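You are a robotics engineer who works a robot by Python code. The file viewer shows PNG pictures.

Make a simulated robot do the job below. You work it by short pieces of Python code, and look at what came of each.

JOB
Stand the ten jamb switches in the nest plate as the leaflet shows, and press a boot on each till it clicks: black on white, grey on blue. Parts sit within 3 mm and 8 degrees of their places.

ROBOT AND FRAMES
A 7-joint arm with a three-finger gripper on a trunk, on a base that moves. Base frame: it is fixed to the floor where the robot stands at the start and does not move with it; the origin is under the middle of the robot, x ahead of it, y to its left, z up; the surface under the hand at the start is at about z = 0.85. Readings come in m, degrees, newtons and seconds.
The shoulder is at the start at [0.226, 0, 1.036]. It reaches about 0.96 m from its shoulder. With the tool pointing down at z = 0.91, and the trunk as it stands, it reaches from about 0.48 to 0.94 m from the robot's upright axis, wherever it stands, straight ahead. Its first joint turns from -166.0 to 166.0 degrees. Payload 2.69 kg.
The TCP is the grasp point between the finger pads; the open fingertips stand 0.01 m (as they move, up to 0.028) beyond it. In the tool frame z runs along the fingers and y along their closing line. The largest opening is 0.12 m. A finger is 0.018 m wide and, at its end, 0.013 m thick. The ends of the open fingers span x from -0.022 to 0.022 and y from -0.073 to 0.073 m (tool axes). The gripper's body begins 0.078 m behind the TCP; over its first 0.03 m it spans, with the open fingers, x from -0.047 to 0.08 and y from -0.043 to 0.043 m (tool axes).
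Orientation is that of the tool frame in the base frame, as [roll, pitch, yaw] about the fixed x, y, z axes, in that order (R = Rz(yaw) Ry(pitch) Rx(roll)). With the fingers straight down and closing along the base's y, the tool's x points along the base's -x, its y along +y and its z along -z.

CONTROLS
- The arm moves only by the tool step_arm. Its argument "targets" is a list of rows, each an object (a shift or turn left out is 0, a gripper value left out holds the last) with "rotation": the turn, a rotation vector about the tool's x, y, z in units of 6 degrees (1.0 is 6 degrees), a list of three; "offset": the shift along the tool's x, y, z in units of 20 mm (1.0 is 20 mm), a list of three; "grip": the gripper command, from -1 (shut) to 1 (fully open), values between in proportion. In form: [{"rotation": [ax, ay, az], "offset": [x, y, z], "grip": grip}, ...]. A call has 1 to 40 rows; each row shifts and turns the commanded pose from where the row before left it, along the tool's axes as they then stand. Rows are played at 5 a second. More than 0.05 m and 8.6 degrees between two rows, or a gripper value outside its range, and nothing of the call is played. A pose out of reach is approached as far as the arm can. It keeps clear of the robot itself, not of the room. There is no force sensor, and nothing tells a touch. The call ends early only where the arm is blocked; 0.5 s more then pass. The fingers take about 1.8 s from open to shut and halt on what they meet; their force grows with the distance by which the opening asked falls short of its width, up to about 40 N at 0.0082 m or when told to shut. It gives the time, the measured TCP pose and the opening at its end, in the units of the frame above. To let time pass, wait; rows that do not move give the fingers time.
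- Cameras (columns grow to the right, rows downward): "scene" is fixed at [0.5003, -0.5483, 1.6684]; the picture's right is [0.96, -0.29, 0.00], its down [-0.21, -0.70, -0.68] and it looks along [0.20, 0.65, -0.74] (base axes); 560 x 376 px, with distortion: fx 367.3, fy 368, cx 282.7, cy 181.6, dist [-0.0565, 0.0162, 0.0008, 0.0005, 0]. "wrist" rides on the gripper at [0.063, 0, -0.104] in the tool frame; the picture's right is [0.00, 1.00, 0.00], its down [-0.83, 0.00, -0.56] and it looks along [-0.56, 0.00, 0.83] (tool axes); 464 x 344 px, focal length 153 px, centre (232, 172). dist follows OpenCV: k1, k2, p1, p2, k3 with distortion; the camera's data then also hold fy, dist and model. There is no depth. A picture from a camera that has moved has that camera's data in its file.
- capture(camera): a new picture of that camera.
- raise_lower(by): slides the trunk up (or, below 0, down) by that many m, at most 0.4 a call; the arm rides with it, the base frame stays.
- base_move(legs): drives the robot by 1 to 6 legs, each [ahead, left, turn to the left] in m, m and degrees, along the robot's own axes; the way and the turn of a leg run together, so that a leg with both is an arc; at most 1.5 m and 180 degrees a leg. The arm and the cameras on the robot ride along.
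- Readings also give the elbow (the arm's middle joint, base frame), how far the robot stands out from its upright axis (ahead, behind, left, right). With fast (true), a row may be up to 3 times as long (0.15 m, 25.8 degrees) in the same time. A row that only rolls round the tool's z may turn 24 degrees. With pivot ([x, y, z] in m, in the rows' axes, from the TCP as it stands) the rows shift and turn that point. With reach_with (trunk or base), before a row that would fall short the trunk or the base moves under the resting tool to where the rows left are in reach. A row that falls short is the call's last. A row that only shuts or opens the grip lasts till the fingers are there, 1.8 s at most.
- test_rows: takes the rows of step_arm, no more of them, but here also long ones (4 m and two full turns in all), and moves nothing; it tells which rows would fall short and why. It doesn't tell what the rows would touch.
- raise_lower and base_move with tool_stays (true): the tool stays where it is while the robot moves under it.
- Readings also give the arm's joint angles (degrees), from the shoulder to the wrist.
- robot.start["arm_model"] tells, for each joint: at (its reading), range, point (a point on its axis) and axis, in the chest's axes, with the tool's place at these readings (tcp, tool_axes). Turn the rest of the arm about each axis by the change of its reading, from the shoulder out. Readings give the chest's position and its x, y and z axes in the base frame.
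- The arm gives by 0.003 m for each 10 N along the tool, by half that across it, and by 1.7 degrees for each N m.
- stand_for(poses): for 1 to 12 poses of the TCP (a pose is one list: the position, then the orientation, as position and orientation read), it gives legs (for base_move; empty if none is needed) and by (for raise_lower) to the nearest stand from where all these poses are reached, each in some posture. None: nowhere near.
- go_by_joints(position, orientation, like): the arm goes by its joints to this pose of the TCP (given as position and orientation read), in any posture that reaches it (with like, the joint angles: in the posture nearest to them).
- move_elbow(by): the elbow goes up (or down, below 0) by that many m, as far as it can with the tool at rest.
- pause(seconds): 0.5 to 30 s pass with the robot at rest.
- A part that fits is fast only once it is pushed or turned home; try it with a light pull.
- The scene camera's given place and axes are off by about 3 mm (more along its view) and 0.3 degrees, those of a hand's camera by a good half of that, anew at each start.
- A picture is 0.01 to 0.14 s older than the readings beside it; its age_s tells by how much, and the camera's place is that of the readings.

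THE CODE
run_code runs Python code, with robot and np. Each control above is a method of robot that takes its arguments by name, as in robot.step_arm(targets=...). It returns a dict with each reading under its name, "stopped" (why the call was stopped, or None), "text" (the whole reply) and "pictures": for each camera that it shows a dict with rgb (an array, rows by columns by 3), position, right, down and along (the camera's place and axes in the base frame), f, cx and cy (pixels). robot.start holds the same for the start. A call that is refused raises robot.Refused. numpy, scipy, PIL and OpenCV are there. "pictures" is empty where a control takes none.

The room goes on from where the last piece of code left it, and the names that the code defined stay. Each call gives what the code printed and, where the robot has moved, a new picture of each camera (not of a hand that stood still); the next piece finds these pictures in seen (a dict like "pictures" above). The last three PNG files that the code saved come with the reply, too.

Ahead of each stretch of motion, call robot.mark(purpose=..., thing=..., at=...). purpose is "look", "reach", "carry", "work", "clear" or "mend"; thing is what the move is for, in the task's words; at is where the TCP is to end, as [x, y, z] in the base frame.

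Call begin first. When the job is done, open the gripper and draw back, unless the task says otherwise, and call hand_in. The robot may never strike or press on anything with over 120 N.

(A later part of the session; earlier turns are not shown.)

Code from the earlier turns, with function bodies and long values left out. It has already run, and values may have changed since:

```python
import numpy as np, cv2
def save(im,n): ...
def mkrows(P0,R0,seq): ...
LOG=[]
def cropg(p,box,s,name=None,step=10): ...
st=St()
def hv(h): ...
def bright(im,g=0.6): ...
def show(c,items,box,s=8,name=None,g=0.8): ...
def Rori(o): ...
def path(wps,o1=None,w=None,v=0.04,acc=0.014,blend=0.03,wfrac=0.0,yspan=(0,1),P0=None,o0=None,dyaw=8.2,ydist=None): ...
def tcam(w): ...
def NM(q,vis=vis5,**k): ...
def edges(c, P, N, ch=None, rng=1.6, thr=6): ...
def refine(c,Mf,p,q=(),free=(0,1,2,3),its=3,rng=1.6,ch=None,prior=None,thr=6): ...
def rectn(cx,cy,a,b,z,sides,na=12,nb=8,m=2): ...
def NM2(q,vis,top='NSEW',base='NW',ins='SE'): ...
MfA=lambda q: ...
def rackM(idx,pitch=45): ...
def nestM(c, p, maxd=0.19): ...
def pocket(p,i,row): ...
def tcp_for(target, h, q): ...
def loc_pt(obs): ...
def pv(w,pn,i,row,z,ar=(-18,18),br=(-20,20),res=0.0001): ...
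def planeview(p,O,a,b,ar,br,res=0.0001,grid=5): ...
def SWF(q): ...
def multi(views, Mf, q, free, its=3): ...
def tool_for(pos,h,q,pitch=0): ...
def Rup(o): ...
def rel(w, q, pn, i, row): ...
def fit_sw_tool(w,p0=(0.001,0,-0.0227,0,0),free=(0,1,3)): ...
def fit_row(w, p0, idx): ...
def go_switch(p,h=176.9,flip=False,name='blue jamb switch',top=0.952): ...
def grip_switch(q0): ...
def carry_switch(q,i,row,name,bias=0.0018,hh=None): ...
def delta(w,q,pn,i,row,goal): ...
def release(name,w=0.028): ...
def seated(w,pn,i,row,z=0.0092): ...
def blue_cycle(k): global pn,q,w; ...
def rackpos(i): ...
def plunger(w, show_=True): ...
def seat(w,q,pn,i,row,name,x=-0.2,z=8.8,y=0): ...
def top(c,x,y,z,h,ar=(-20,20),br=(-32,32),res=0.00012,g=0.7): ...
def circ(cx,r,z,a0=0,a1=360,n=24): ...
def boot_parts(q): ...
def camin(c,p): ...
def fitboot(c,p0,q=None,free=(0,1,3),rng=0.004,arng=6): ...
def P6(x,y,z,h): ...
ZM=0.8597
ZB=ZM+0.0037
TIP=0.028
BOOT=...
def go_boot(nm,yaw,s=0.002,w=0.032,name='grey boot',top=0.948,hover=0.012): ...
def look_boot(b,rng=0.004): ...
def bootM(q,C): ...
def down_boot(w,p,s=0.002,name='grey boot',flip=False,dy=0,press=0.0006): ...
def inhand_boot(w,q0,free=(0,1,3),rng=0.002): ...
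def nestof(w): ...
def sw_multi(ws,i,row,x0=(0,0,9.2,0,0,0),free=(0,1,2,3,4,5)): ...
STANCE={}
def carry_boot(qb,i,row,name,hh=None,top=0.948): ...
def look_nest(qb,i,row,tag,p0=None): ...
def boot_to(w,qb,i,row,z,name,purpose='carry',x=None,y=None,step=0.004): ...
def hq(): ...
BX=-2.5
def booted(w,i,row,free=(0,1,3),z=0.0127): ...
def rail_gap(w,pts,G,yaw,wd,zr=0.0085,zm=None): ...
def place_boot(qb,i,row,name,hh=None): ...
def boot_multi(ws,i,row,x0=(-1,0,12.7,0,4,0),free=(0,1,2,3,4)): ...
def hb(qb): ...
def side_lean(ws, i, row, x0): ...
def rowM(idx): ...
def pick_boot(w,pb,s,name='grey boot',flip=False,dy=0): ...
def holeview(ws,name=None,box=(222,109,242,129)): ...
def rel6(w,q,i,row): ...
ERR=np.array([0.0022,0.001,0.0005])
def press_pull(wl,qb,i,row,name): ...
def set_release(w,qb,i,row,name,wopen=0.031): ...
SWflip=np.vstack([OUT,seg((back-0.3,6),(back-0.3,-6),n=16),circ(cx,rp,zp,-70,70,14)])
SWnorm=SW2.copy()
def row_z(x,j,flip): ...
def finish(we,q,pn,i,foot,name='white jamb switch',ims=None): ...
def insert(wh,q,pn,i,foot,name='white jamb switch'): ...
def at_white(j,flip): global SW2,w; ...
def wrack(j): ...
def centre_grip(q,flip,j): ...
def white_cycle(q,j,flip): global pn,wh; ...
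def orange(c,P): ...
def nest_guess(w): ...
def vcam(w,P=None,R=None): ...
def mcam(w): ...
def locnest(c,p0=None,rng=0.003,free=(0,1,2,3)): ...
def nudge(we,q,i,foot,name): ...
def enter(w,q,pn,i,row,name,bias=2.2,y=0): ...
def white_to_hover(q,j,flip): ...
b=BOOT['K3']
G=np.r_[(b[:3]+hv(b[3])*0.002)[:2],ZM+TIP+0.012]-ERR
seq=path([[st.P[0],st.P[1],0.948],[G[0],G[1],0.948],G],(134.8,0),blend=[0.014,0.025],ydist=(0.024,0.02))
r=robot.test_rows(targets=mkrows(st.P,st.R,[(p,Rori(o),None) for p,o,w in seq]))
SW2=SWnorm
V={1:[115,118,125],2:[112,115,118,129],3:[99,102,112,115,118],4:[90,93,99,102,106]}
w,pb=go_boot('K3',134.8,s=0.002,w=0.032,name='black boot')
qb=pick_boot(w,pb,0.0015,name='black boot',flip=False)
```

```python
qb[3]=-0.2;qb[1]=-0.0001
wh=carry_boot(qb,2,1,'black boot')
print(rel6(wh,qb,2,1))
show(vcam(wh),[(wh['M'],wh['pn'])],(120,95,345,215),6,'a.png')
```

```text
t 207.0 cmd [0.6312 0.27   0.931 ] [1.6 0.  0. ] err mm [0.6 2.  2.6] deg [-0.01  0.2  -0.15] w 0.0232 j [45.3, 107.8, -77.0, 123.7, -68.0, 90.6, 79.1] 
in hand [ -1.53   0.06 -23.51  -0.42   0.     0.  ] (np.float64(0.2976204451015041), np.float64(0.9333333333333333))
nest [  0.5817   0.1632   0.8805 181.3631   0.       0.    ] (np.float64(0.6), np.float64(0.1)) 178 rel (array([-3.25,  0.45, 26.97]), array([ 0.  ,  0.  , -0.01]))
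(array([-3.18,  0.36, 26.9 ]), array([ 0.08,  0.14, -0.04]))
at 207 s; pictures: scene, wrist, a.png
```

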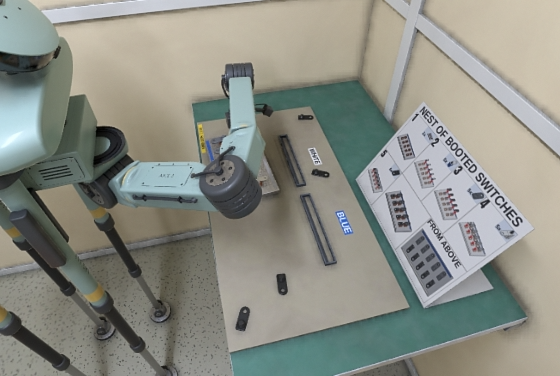

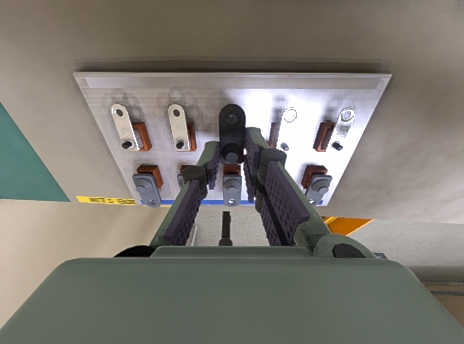

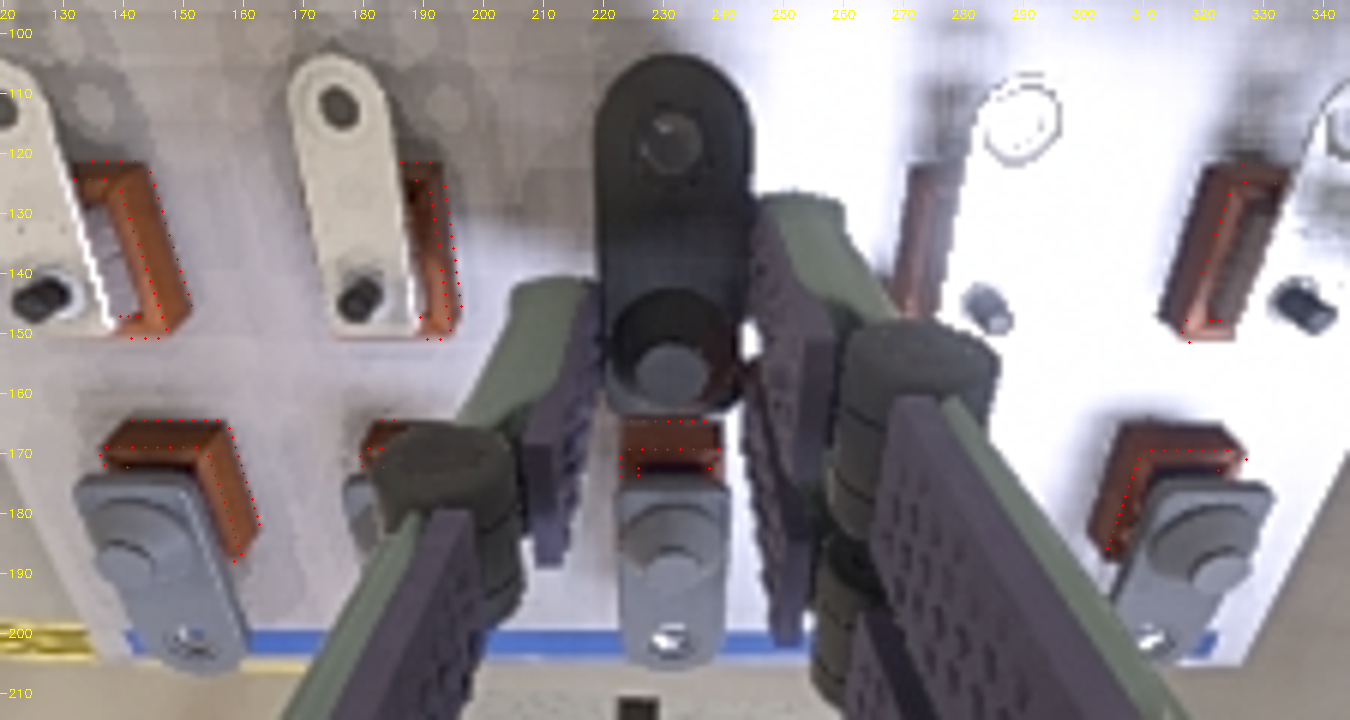

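```python
i=2;sx=STANCE[(i,1)]
boot_to(wh,qb,i,1,16.2,'black boot',x=BX+0.5*max(0,sx[4])*0.3)
wl=look_nest(qb,i,1,'blow');r_=rel(wl,qb,wl['pn'],i,1)[0]
assert abs(r_[0]-BX)<2.3 and abs(r_[1])<1.8 and r_[2]<18.5,r_
wp,wu=press_pull(wl,qb,i,1,'black boot')
```

```text
t 208.0 cmd [0.6326 0.2698 0.9202] [1.6 0.  0. ] err mm [2.3 1.2 1. ] deg [-0.01  0.2  -0.11] w 0.0232 j [45.3, 107.1, -78.5, 124.1, -69.3, 89.7, 79.0] 
in hand [ -1.6    0.17 -23.51  -0.61   0.     0.  ] (np.float64(0.29170994961645275), np.float64(0.8592592592592593))
nest [  0.5814   0.164    0.8813 181.3596   0.       0.    ] (np.float64(0.61), np.float64(0.19)) 198 rel (array([-1.68, -0.57, 15.4 ]), array([0.  , 0.  , 0.05]))
t 209.2 cmd [0.6318 0.2706 0.911 ] [1.6 0.  0. ] err mm [2.3 0.7 9.6] deg [-0.    0.1  -0.21] w 0.0232 j [45.1, 107.0, -79.0, 124.2, -69.8, 89.4, 79.2] 
in hand [ -1.52   0.24 -23.51  -0.82   0.     0.  ] (np.float64(0.298198948043089), np.float64(0.9111111111111111))
nest [  0.5806   0.1638   0.8741 181.3824   0.       0.    ] (np.float64(0.67), np.float64(0.11)) 199 rel (array([-1.63,  0.4 , 13.4 ]), array([0.  , 0.  , 0.03]))
(array([-1.58,  0.3 , 13.35]), array([ 0.09,  0.12, -0.  ]))
t 210.1 cmd [0.6318 0.2706 0.9219] [1.6 0.  0. ] err mm [1.9 2.4 1.6] deg [-0.    0.1  -0.21] w 0.0232 j [45.2, 107.4, -78.3, 124.1, -69.2, 89.6, 79.2] 
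in hand [ -1.57   0.23 -23.51  -0.76   0.     0.  ] (np.float64(0.25555394805820675), np.float64(0.9111111111111111))
nest [  0.5806   0.1635   0.8813 181.3477   0.       0.    ] (np.float64(0.69), np.float64(0.1)) 195 rel (array([-1.66,  0.77, 17.1 ]), array([0.  , 0.  , 0.06]))
at 210 s; pictures: scene, wrist, b.png, a.png
```

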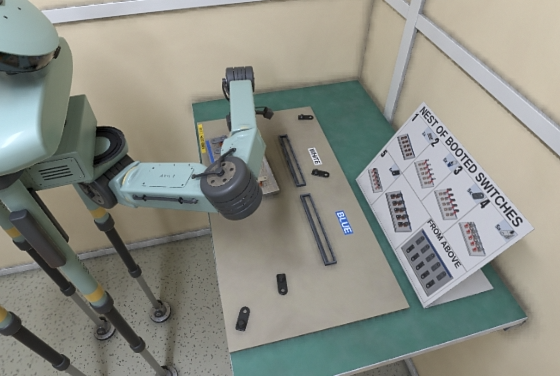

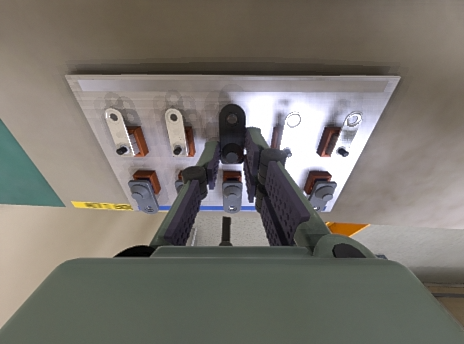

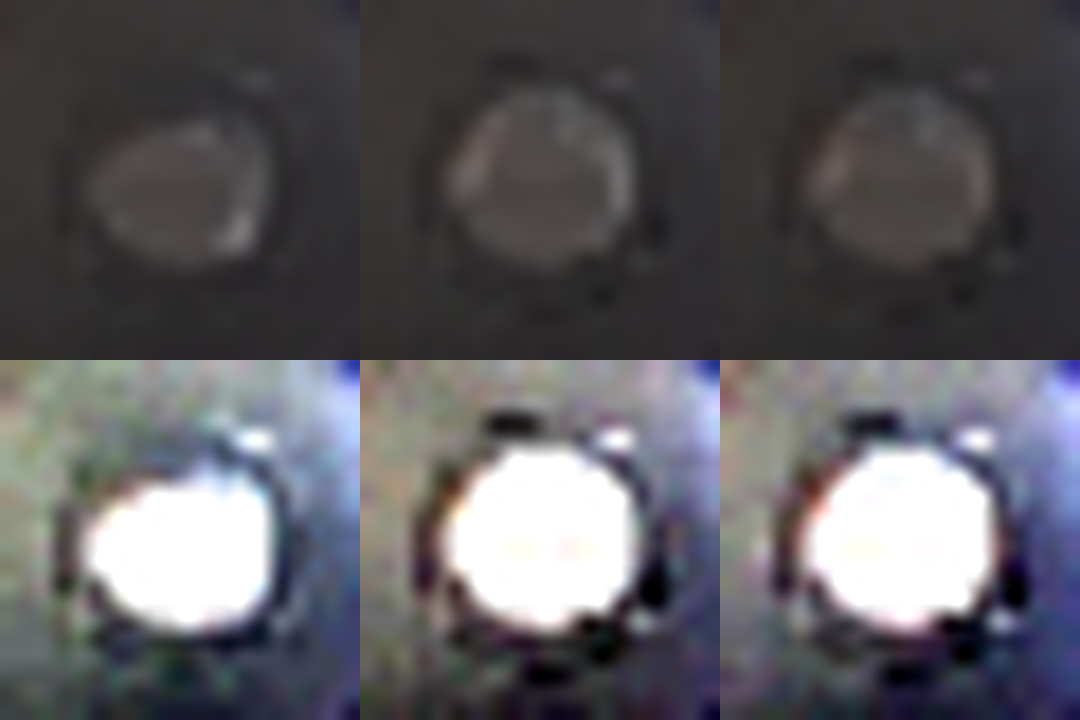

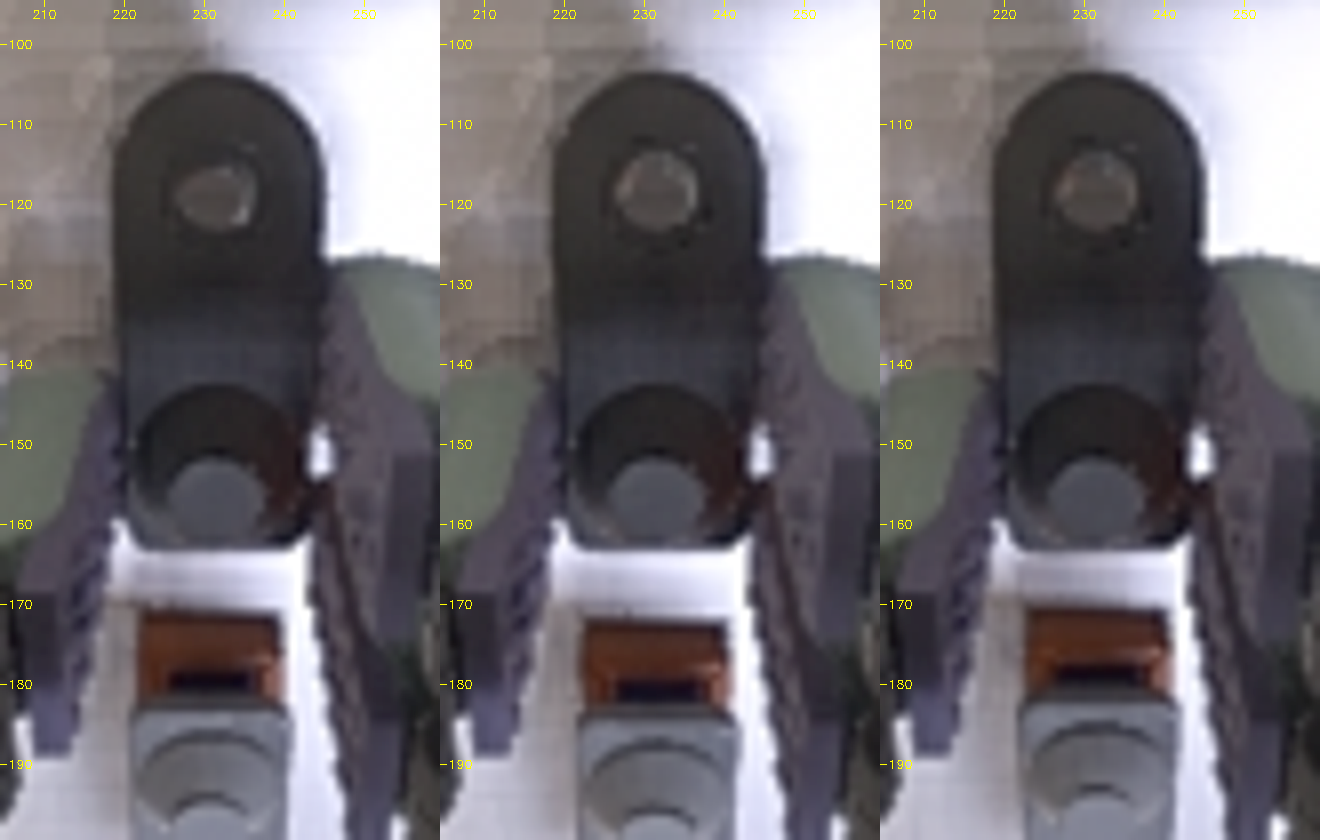

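```python
def hv2(ws,name='b.png',box=(223,110,241,128),lo=25,hi=125,k=20):
    ims=[]
    for w in ws:
        a=w['rgb'][box[1]:box[3],box[0]:box[2]].astype(np.float32)
        a=cv2.resize(a,None,fx=k,fy=k,interpolation=cv2.INTER_CUBIC)
        g=a.mean(2);l,h=np.percentile(g,3),np.percentile(g,99.7)
        ims.append(np.clip((a-l)/(h-l)*255,0,255).astype(np.uint8))
    save(np.hstack(ims),name)
hv2([wh,wl,wp,wu])
```

```text
at 210 s; pictures: b.png
```

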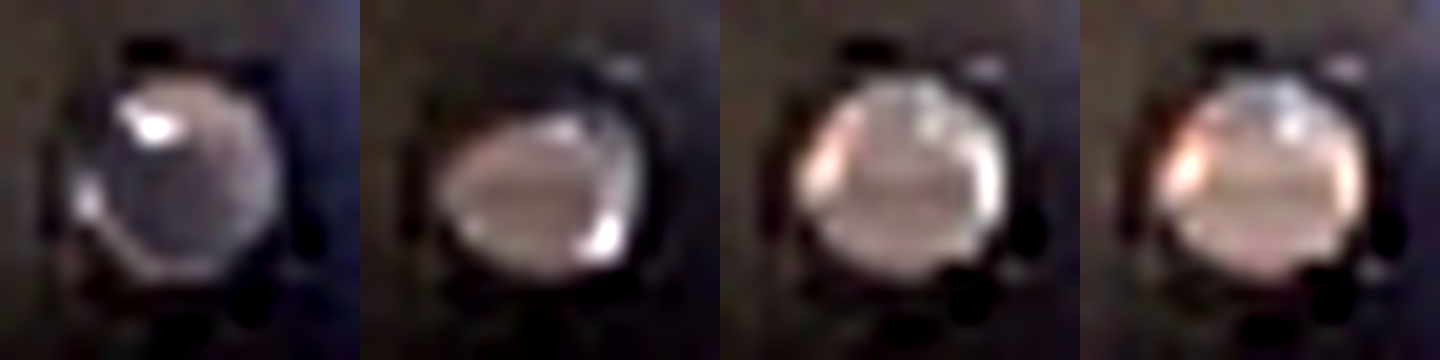

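```python
ws,wr=set_release(wu,qb,2,1,'black boot',0.031)
save(bright(cropg(wr,(190,90,275,200),7),0.7),'c.png')
REL={2:wr}
b=BOOT['K1'];G=np.r_[(b[:3]+hv(b[3])*0.002)[:2],ZM+TIP+0.012]-ERR
seq=path([[st.P[0],st.P[1],0.948],[G[0],G[1],0.948],G],(61.7,0),blend=[0.014,0.025],ydist=(0.024,0.02))
r=robot.test_rows(targets=mkrows(st.P,st.R,[(p,Rori(o),None) for p,o,w in seq]));print(r['text'])
try: print(boot_multi([wr],2,1))
except Exception as e: print(e)
```

```text
t 210.7 cmd [0.6307 0.2702 0.9164] [1.6 0.  0. ] err mm [2.8 1.9 3.2] deg [-0.1  -0.   -0.21] w 0.0232 j [45.2, 107.2, -78.8, 124.5, -69.7, 89.3, 79.5] 
in hand [ -1.53   0.2  -23.51  -0.73   0.     0.  ] (np.float64(0.2705726298770135), np.float64(0.9333333333333333))
nest [  0.5804   0.163    0.8793 181.4327   0.       0.    ] (np.float64(0.68), np.float64(0.18)) 198 rel (array([-2.33,  0.76, 13.61]), array([ 0.  ,  0.  , -0.02]))
t 211.6 cmd [0.6307 0.2702 0.9164] [1.6 0.  0. ] err mm [1.6 1.8 0.9] deg [-0.1  -0.   -0.21] w 0.0309 j [45.2, 107.1, -79.0, 124.8, -69.9, 89.0, 79.6] 
every row is in reach
[-0.77  0.54 12.91 -0.03  7.35  0.  ]
at 212 s; pictures: scene, wrist, c.png
```

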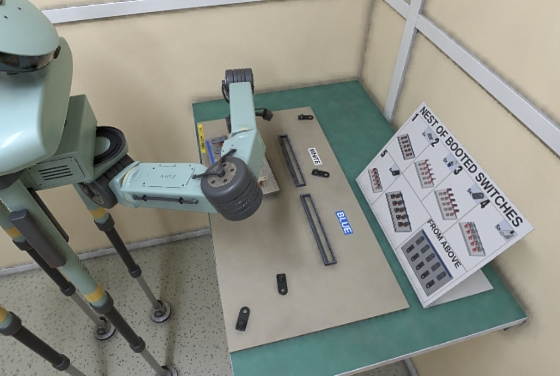

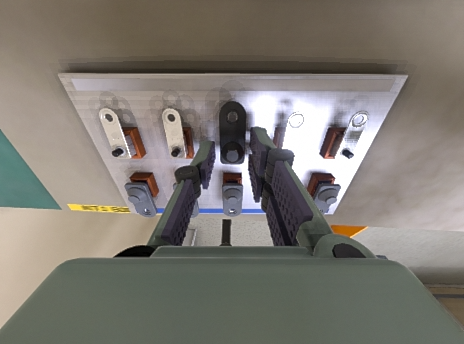

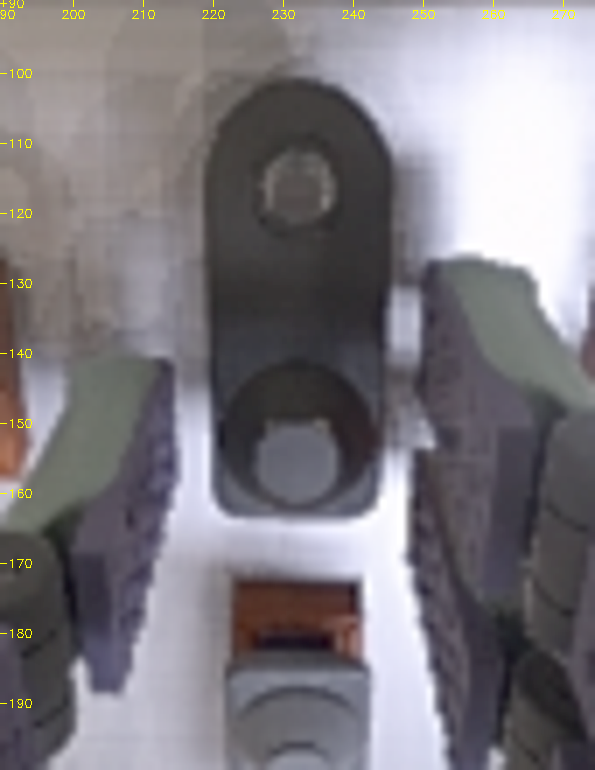

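```python
w,pb=go_boot('K1',61.7,s=0.002,w=0.032,name='black boot')
```

```text
t 215.4 cmd [ 0.5049 -0.2174  0.8992] [61.7  0.   0. ] err mm [ 1.9  3.2 -0. ] deg [ 0.14  0.26 -0.3 ] w 0.0309 j [116.5, 97.1, -79.3, 117.3, -78.6, 96.3, -59.3] 
boot [ 0.5046 -0.2217  0.8637 62.9285  0.      0.    ] (np.float64(0.2079487515187326), np.float64(0.8014705882352942)) free z [ 0.5046 -0.222   0.8626 63.2052  0.      0.    ] in tool [ -3.94  -1.71 -35.47]
at 215 s; pictures: scene, wrist, a.png
```

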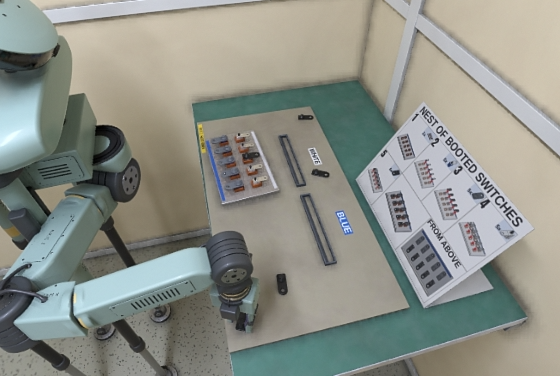

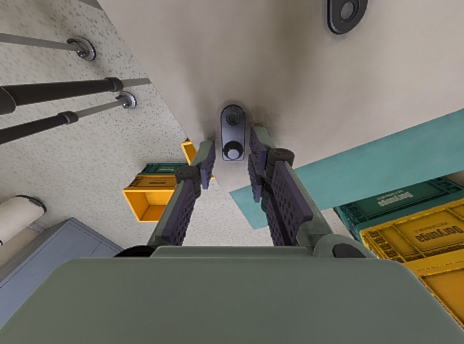

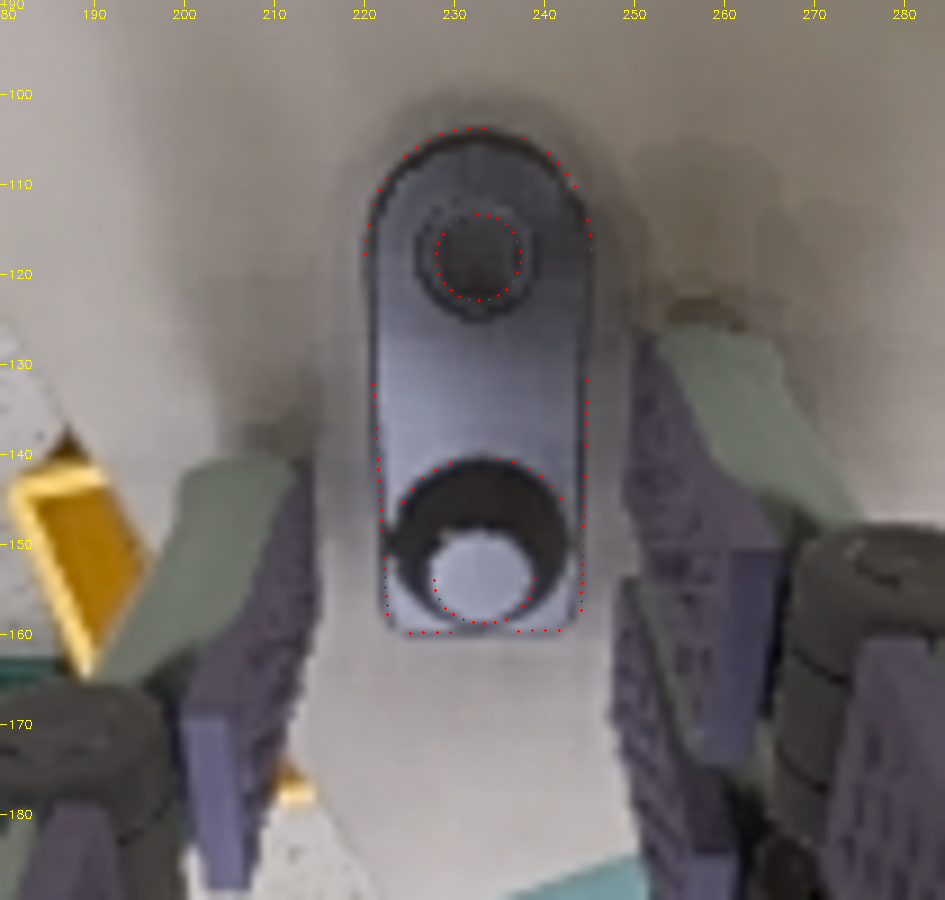

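```python
pb[3]=62.3
qb=pick_boot(w,pb,0.0015,name='black boot',flip=False);print(qb)
assert abs(qb[3])<1.5 and abs(qb[1])<0.0006
qb[3]=-0.3;qb[1]=0.0
wh=carry_boot(qb,1,1,'black boot')
print(rel6(wh,qb,1,1))
show(vcam(wh),[(wh['M'],wh['pn'])],(100,95,325,215),6,'a.png');0
```

```text
t 216.5 cmd [ 0.5053 -0.2204  0.8874] [62.3  0.   0. ] err mm [1.9 2.5 0.1] deg [ 0.14  0.27 -0.4 ] w 0.0309 j [116.5, 96.3, -80.6, 117.1, -80.0, 95.6, -60.2] 
boot [ 0.505  -0.2212  0.8629 63.4546  0.      0.    ] (np.float64(0.20681432513183545), np.float64(0.8088235294117647)) free z [ 0.5049 -0.2214  0.8622 63.5751  0.      0.    ] in tool [ -0.85  -0.12 -24.52]
t 217.5 cmd [ 0.5053 -0.2204  0.8874] [62.3  0.   0. ] err mm [1.9 2.5 0.1] deg [0.09 0.18 0.  ] w 0.0231 j [116.5, 96.2, -80.6, 117.2, -80.0, 95.6, -60.7] 
in hand [ -0.91   0.05 -24.52  -0.43   0.     0.  ] (np.float64(0.3006231658756495), np.float64(0.9191176470588235))
[-0.00091355  0.00004583 -0.02452174 -0.43161837  0.          0.        ]
t 221.2 cmd [0.6318 0.2174 0.932 ] [1.6 0.  0. ] err mm [0.5 1.4 1.1] deg [ 0.2  -0.09  0.05] w 0.0231 j [55.6, 109.7, -76.8, 126.5, -66.6, 88.3, 71.3] 
in hand [ -1.06   0.32 -24.52  -0.85   0.     0.  ] (np.float64(0.22818667724783984), np.float64(0.9264705882352942))
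nest [  0.5803   0.1655   0.8809 180.9364   0.       0.    ] (np.float64(0.71), np.float64(0.11)) 235 rel (array([-2.38, -1.5 , 26.61]), array([0.  , 0.  , 0.31]))
(array([-2.8 , -1.55, 26.35]), array([ 0.11, -0.26,  0.2 ]))
at 221 s; pictures: scene, wrist, c.png, a.png
```

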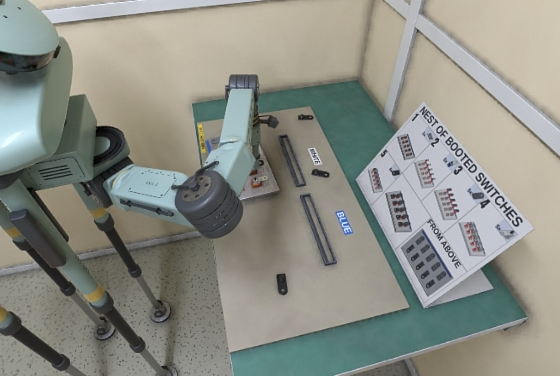

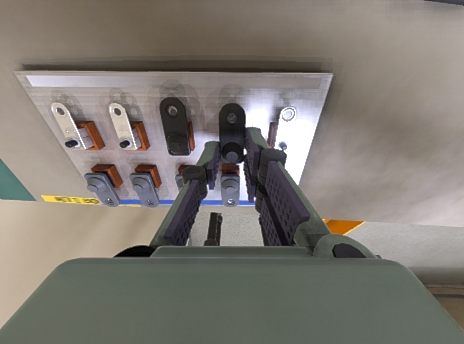

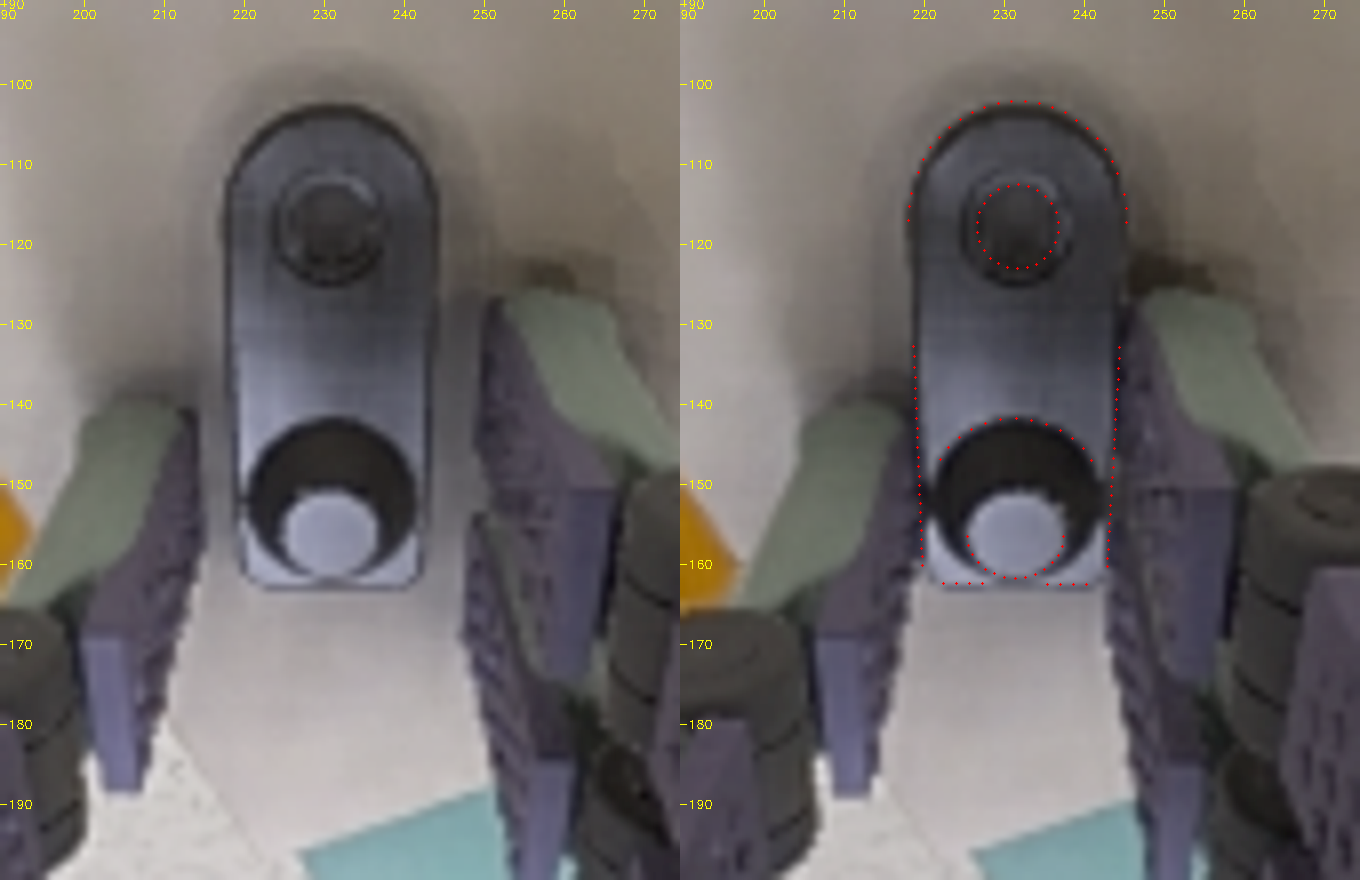

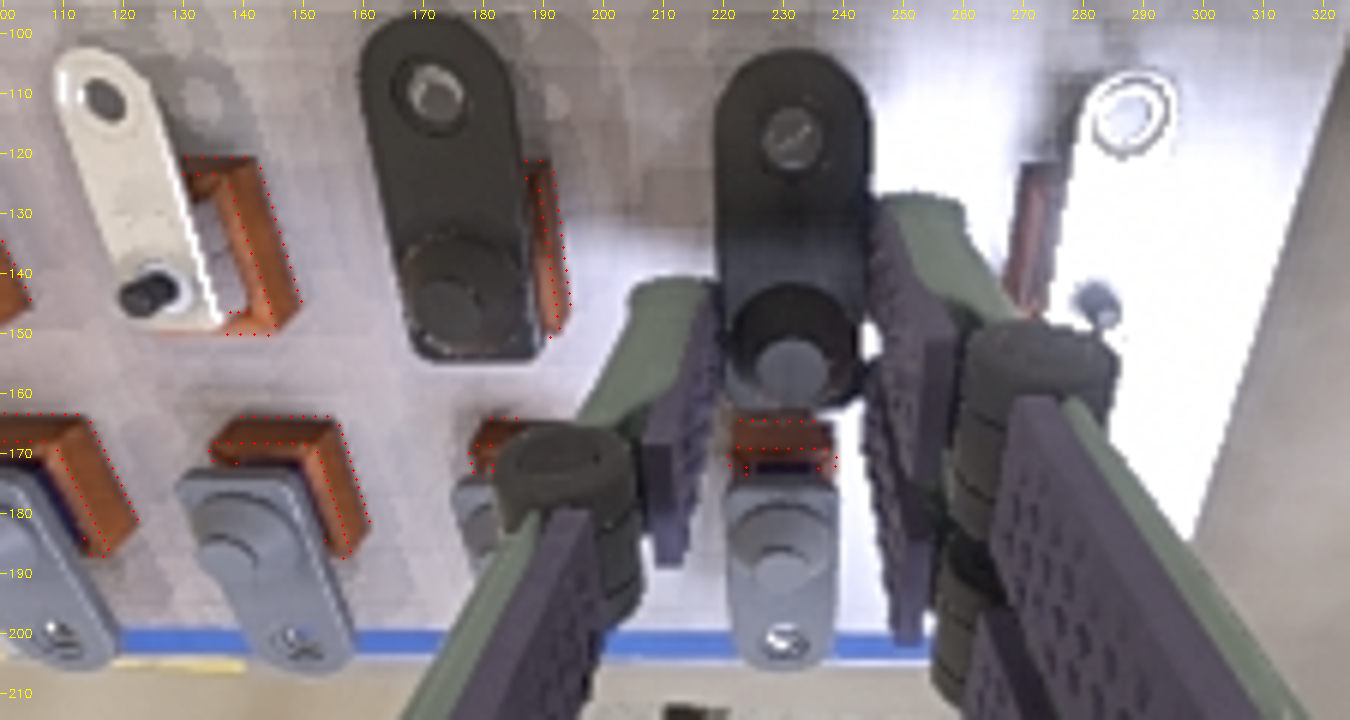

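```python
def boot_on(wh,qb,i):
    sx=STANCE[(i,1)]
    boot_to(wh,qb,i,1,16.6,'black boot',x=BX+0.5*max(0,sx[4])*0.3)
    wl=look_nest(qb,i,1,'blow');r_=rel(wl,qb,wl['pn'],i,1)[0]
    assert abs(r_[0]-BX)<2.3 and abs(r_[1])<1.8 and r_[2]<18.5,r_
    wp,wu=press_pull(wl,qb,i,1,'black boot')
    b=hb(qb);hv2([wl,wp,wu],box=(b[0]+1,b[1]+1,b[2]-1,b[3]-1));return wl,wp,wu
qb[0]=-0.001
wl,wp,wu=boot_on(wh,qb,1)
```

```text
t 222.3 cmd [0.6318 0.2188 0.922 ] [1.2 0.  0. ] err mm [0.9 1.9 1.6] deg [0.   0.   0.01] w 0.0231 j [54.9, 109.3, -78.2, 126.9, -67.7, 87.3, 72.3] 
in hand [ -1.14   0.36 -24.52  -0.97   0.     0.  ] (np.float64(0.28760207286780115), np.float64(0.8592592592592593))
nest [  0.5801   0.164    0.8809 181.1279   0.       0.    ] (np.float64(0.74), np.float64(0.19)) 234 rel (array([-2.08,  1.27, 16.55]), array([ 0.  ,  0.  , -0.24]))
t 223.5 cmd [0.6314 0.2174 0.9117] [1.4 0.  0. ] err mm [1.5 1.9 8.5] deg [ 0.11 -0.4  -0.18] w 0.0231 j [55.1, 109.1, -78.7, 127.3, -68.3, 86.9, 72.3] 
in hand [ -0.93   0.24 -24.52  -0.82   0.     0.  ] (np.float64(0.20565030160732603), np.float64(0.8823529411764706))
nest [  0.58     0.1639   0.8737 181.3119   0.       0.    ] (np.float64(0.7), np.float64(0.11)) 240 rel (array([-2.25, -0.26, 13.41]), array([ 0.  ,  0.  , -0.23]))
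(array([-2.72, -0.35, 13.37]), array([ 0.09, -0.46, -0.37]))
t 224.4 cmd [0.6314 0.2174 0.9226] [1.4 0.  0. ] err mm [1.9 2.3 0.4] deg [ 0.2  -0.1  -0.18] w 0.0231 j [55.3, 109.3, -78.2, 127.0, -67.7, 87.3, 72.0] 
in hand [ -0.98   0.42 -24.52  -1.04   0.     0.  ] (np.float64(0.24978117987431347), np.float64(0.9111111111111111))
nest [  0.5795   0.1643   0.881  181.2335   0.       0.    ] (np.float64(0.74), np.float64(0.11)) 238 rel (array([-1.85, -0.57, 17.02]), array([ 0.  ,  0.  , -0.15]))
at 224 s; pictures: scene, wrist, a.png, b.png
```

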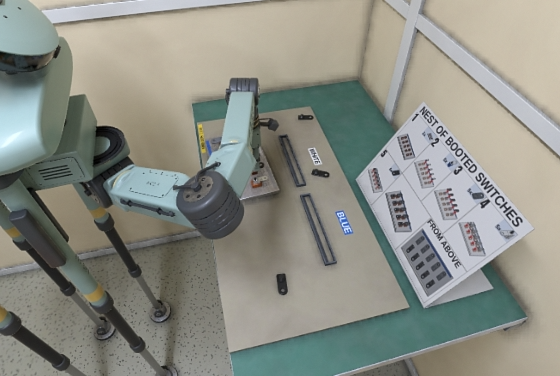

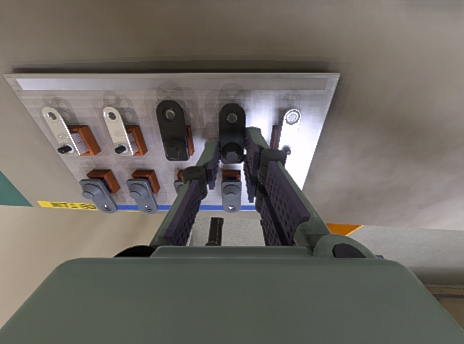

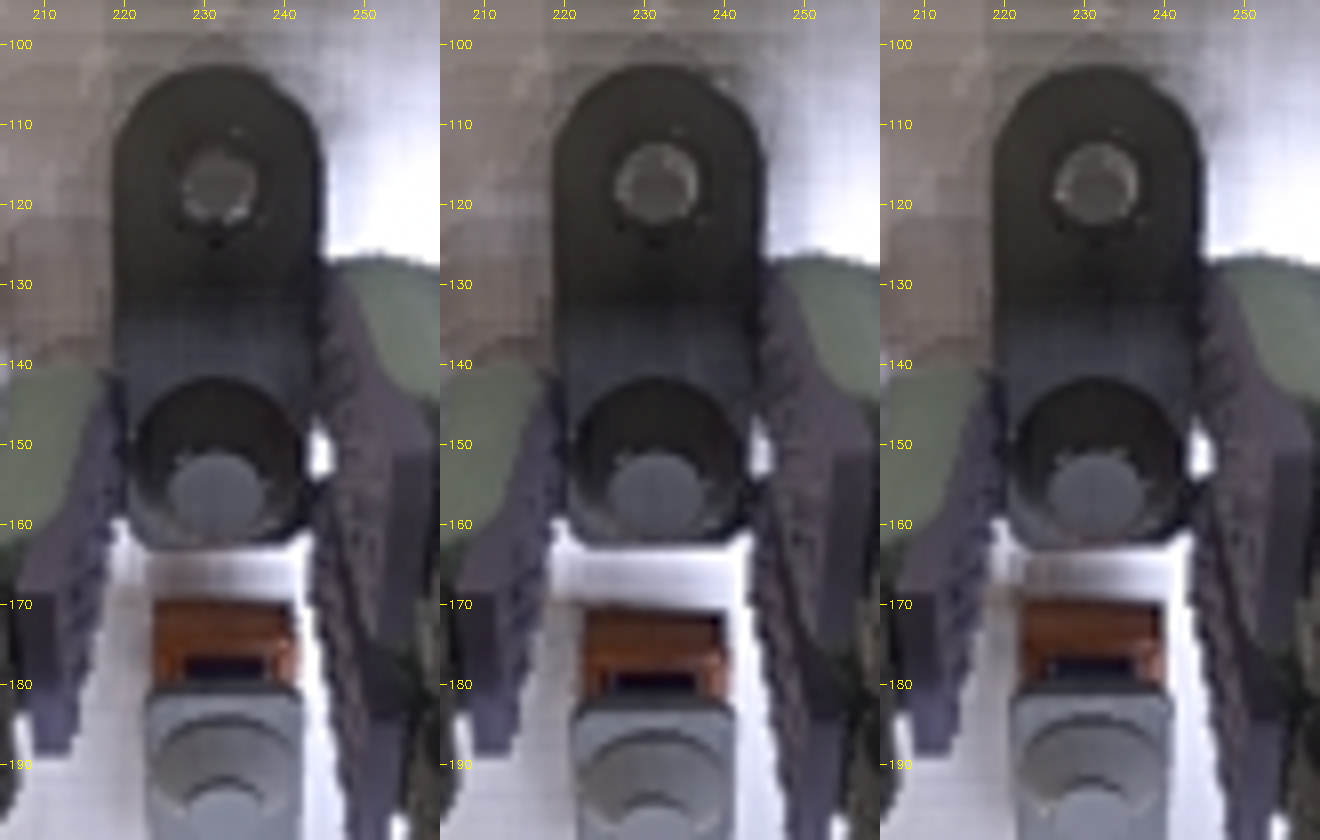

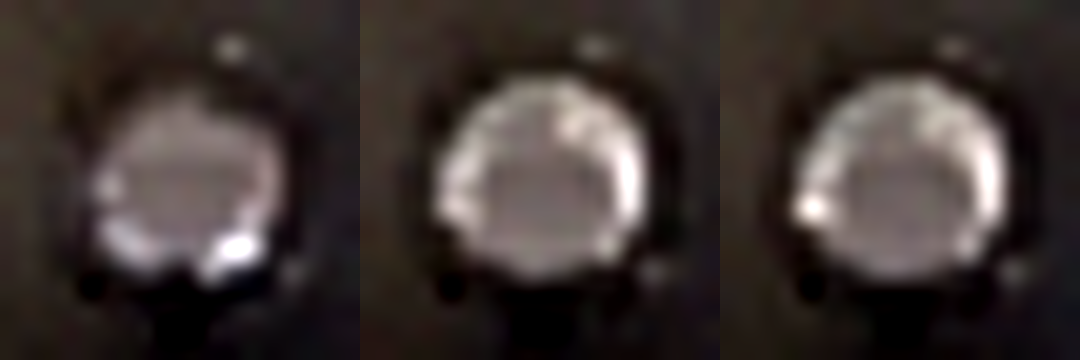

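```python
ws,wr=set_release(wu,qb,1,1,'black boot',0.031);REL[1]=wr
save(bright(cropg(wr,(140,85,300,200),6),0.7),'c.png')
def test_boot(nm,yaw):
    b=BOOT[nm];G=np.r_[(b[:3]+hv(b[3])*0.002)[:2],ZM+TIP+0.012]-ERR
    seq=path([[st.P[0],st.P[1],0.948],[G[0],G[1],0.948],G],(yaw,0),blend=[0.014,0.025],ydist=(0.024,0.02))
    r=robot.test_rows(targets=mkrows(st.P,st.R,[(p,Rori(o),None) for p,o,w in seq]));print(r['text']);return 'every row is in reach' in r['text']
if test_boot('K2',-99.5):
    w,pb=go_boot('K2',-99.5,s=0.002,w=0.032,name='black boot')
```

```text
t 225.0 cmd [0.6305 0.2176 0.9171] [1.4 0.  0. ] err mm [1.5 1.9 3.1] deg [ 0.11 -0.4  -0.28] w 0.0231 j [55.4, 109.2, -78.6, 127.4, -68.2, 86.8, 72.3] 
in hand [ -0.92   0.29 -24.52  -0.84   0.     0.  ] (np.float64(0.210156876406554), np.float64(0.8814814814814815))
nest [  0.579    0.1647   0.8787 181.3008   0.       0.    ] (np.float64(0.73), np.float64(0.11)) 239 rel (array([-2.11, -0.77, 13.94]), array([ 0.  ,  0.  , -0.22]))
t 226.0 cmd [0.6305 0.2176 0.9171] [1.4 0.  0. ] err mm [1.3 1.8 0.4] deg [ 0.3   0.11 -0.28] w 0.0313 j [55.2, 109.0, -78.8, 127.4, -68.1, 86.8, 72.3] 
every row is in reach
t 229.7 cmd [ 0.6211 -0.1384  0.8992] [-99.5   0.    0. ] err mm [0.5 2.6 0.1] deg [ 0.07 -0.21 -0.2 ] w 0.0313 j [97.5, 105.7, -85.1, 113.6, -73.6, 87.9, 116.2] 
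boot [  0.6207  -0.1383   0.8633 -99.7948   0.       0.    ] (np.float64(0.20193854190792657), np.float64(0.9197080291970803)) free z [  0.6206  -0.1383   0.8639 -99.6467   0.       0.    ] in tool [ -0.04  -0.42 -35.89]
at 230 s; pictures: scene, wrist, c.png, a.png
```

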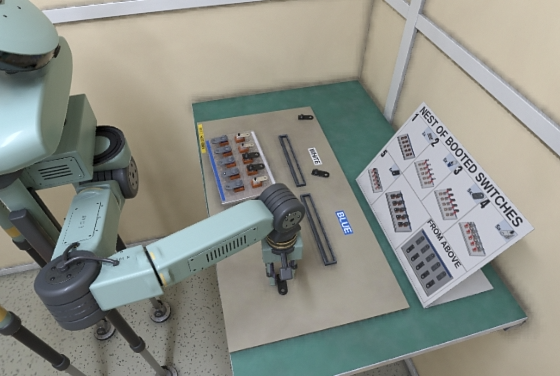

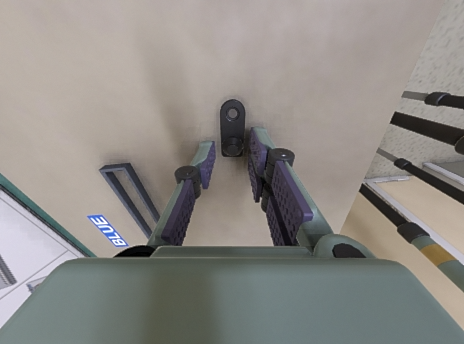

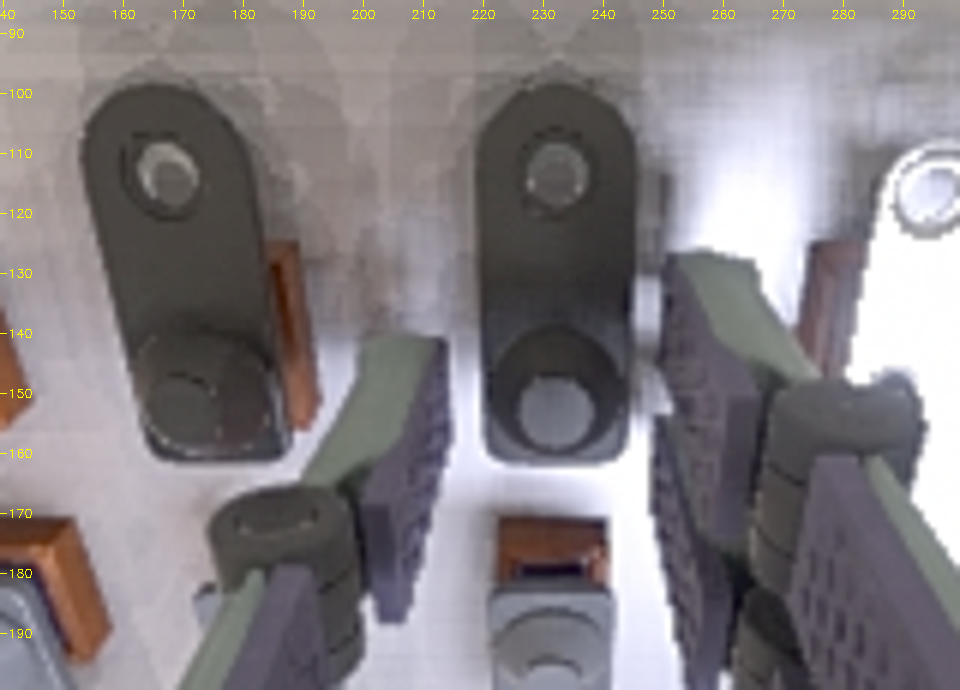

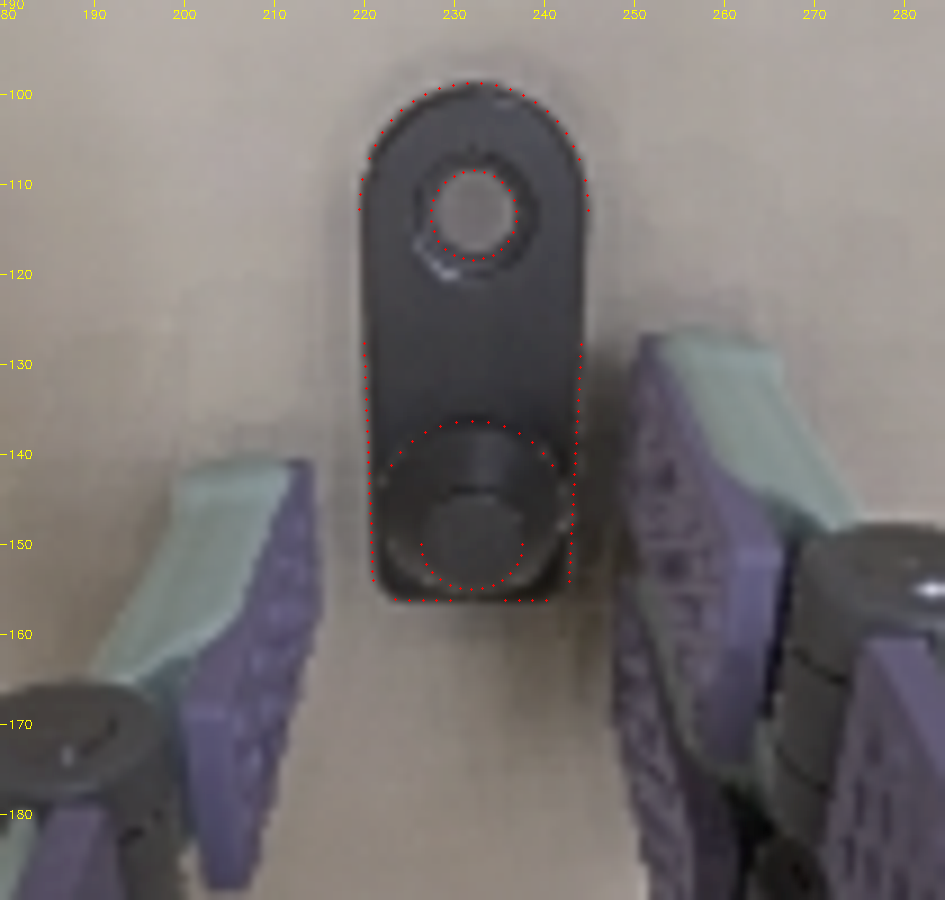

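```python
qb=pick_boot(w,pb,0.0012,name='black boot',flip=False);print(qb)
assert abs(qb[3])<1.5 and abs(qb[1])<0.0006
qb[3]=-0.4;qb[1]=0.0001
wh=carry_boot(qb,0,1,'black boot')
print(rel6(wh,qb,0,1))
_=show(vcam(wh),[(wh['M'],wh['pn'])],(60,90,285,215),6,'a.png')
```

```text
t 230.8 cmd [ 0.6205 -0.1394  0.887 ] [-99.8   0.    0. ] err mm [0.4 1.1 0.8] deg [ 0.07 -0.21  0.29] w 0.0313 j [97.6, 104.3, -85.9, 114.2, -75.3, 87.6, 116.4] 
boot [   0.6217   -0.1382    0.8631 -100.2386    0.        0.    ] (np.float64(0.19487525327767846), np.float64(0.9185185185185185)) free z [   0.6216   -0.1383    0.8638 -100.0857    0.        0.    ] in tool [ -1.46   0.96 -23.87]
t 231.8 cmd [ 0.6205 -0.1394  0.887 ] [-99.8   0.    0. ] err mm [0.4 1.1 0.8] deg [-0.03 -0.2   0.29] w 0.0232 j [97.6, 104.3, -85.9, 114.2, -75.3, 87.6, 116.4] 
in hand [ -1.42   0.02 -23.87  -0.71   0.     0.  ] (np.float64(0.19849187720096256), np.float64(0.8888888888888888))
[-0.00142189  0.00001636 -0.02387207 -0.70782045  0.          0.        ]
t 235.4 cmd [0.6335 0.1648 0.9314] [1.7 0.  0. ] err mm [2.  1.5 0.3] deg [ 0.21 -0.19  0.1 ] w 0.0232 j [62.9, 104.0, -74.3, 127.6, -69.4, 93.3, 65.5] 
in hand [ -1.53   0.29 -23.87  -1.25   0.     0.  ] (np.float64(0.2607510107262476), np.float64(0.9111111111111111))
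nest [  0.5802   0.1657   0.8811 180.8497   0.       0.    ] (np.float64(0.71), np.float64(0.11)) 228 rel (array([-1.94, -1.61, 26.38]), array([0.  , 0.  , 0.45]))
(array([-2.3 , -1.77, 26.02]), array([ 0.17, -0.15,  0.34]))
at 235 s; pictures: scene, wrist, c.png, a.png
```

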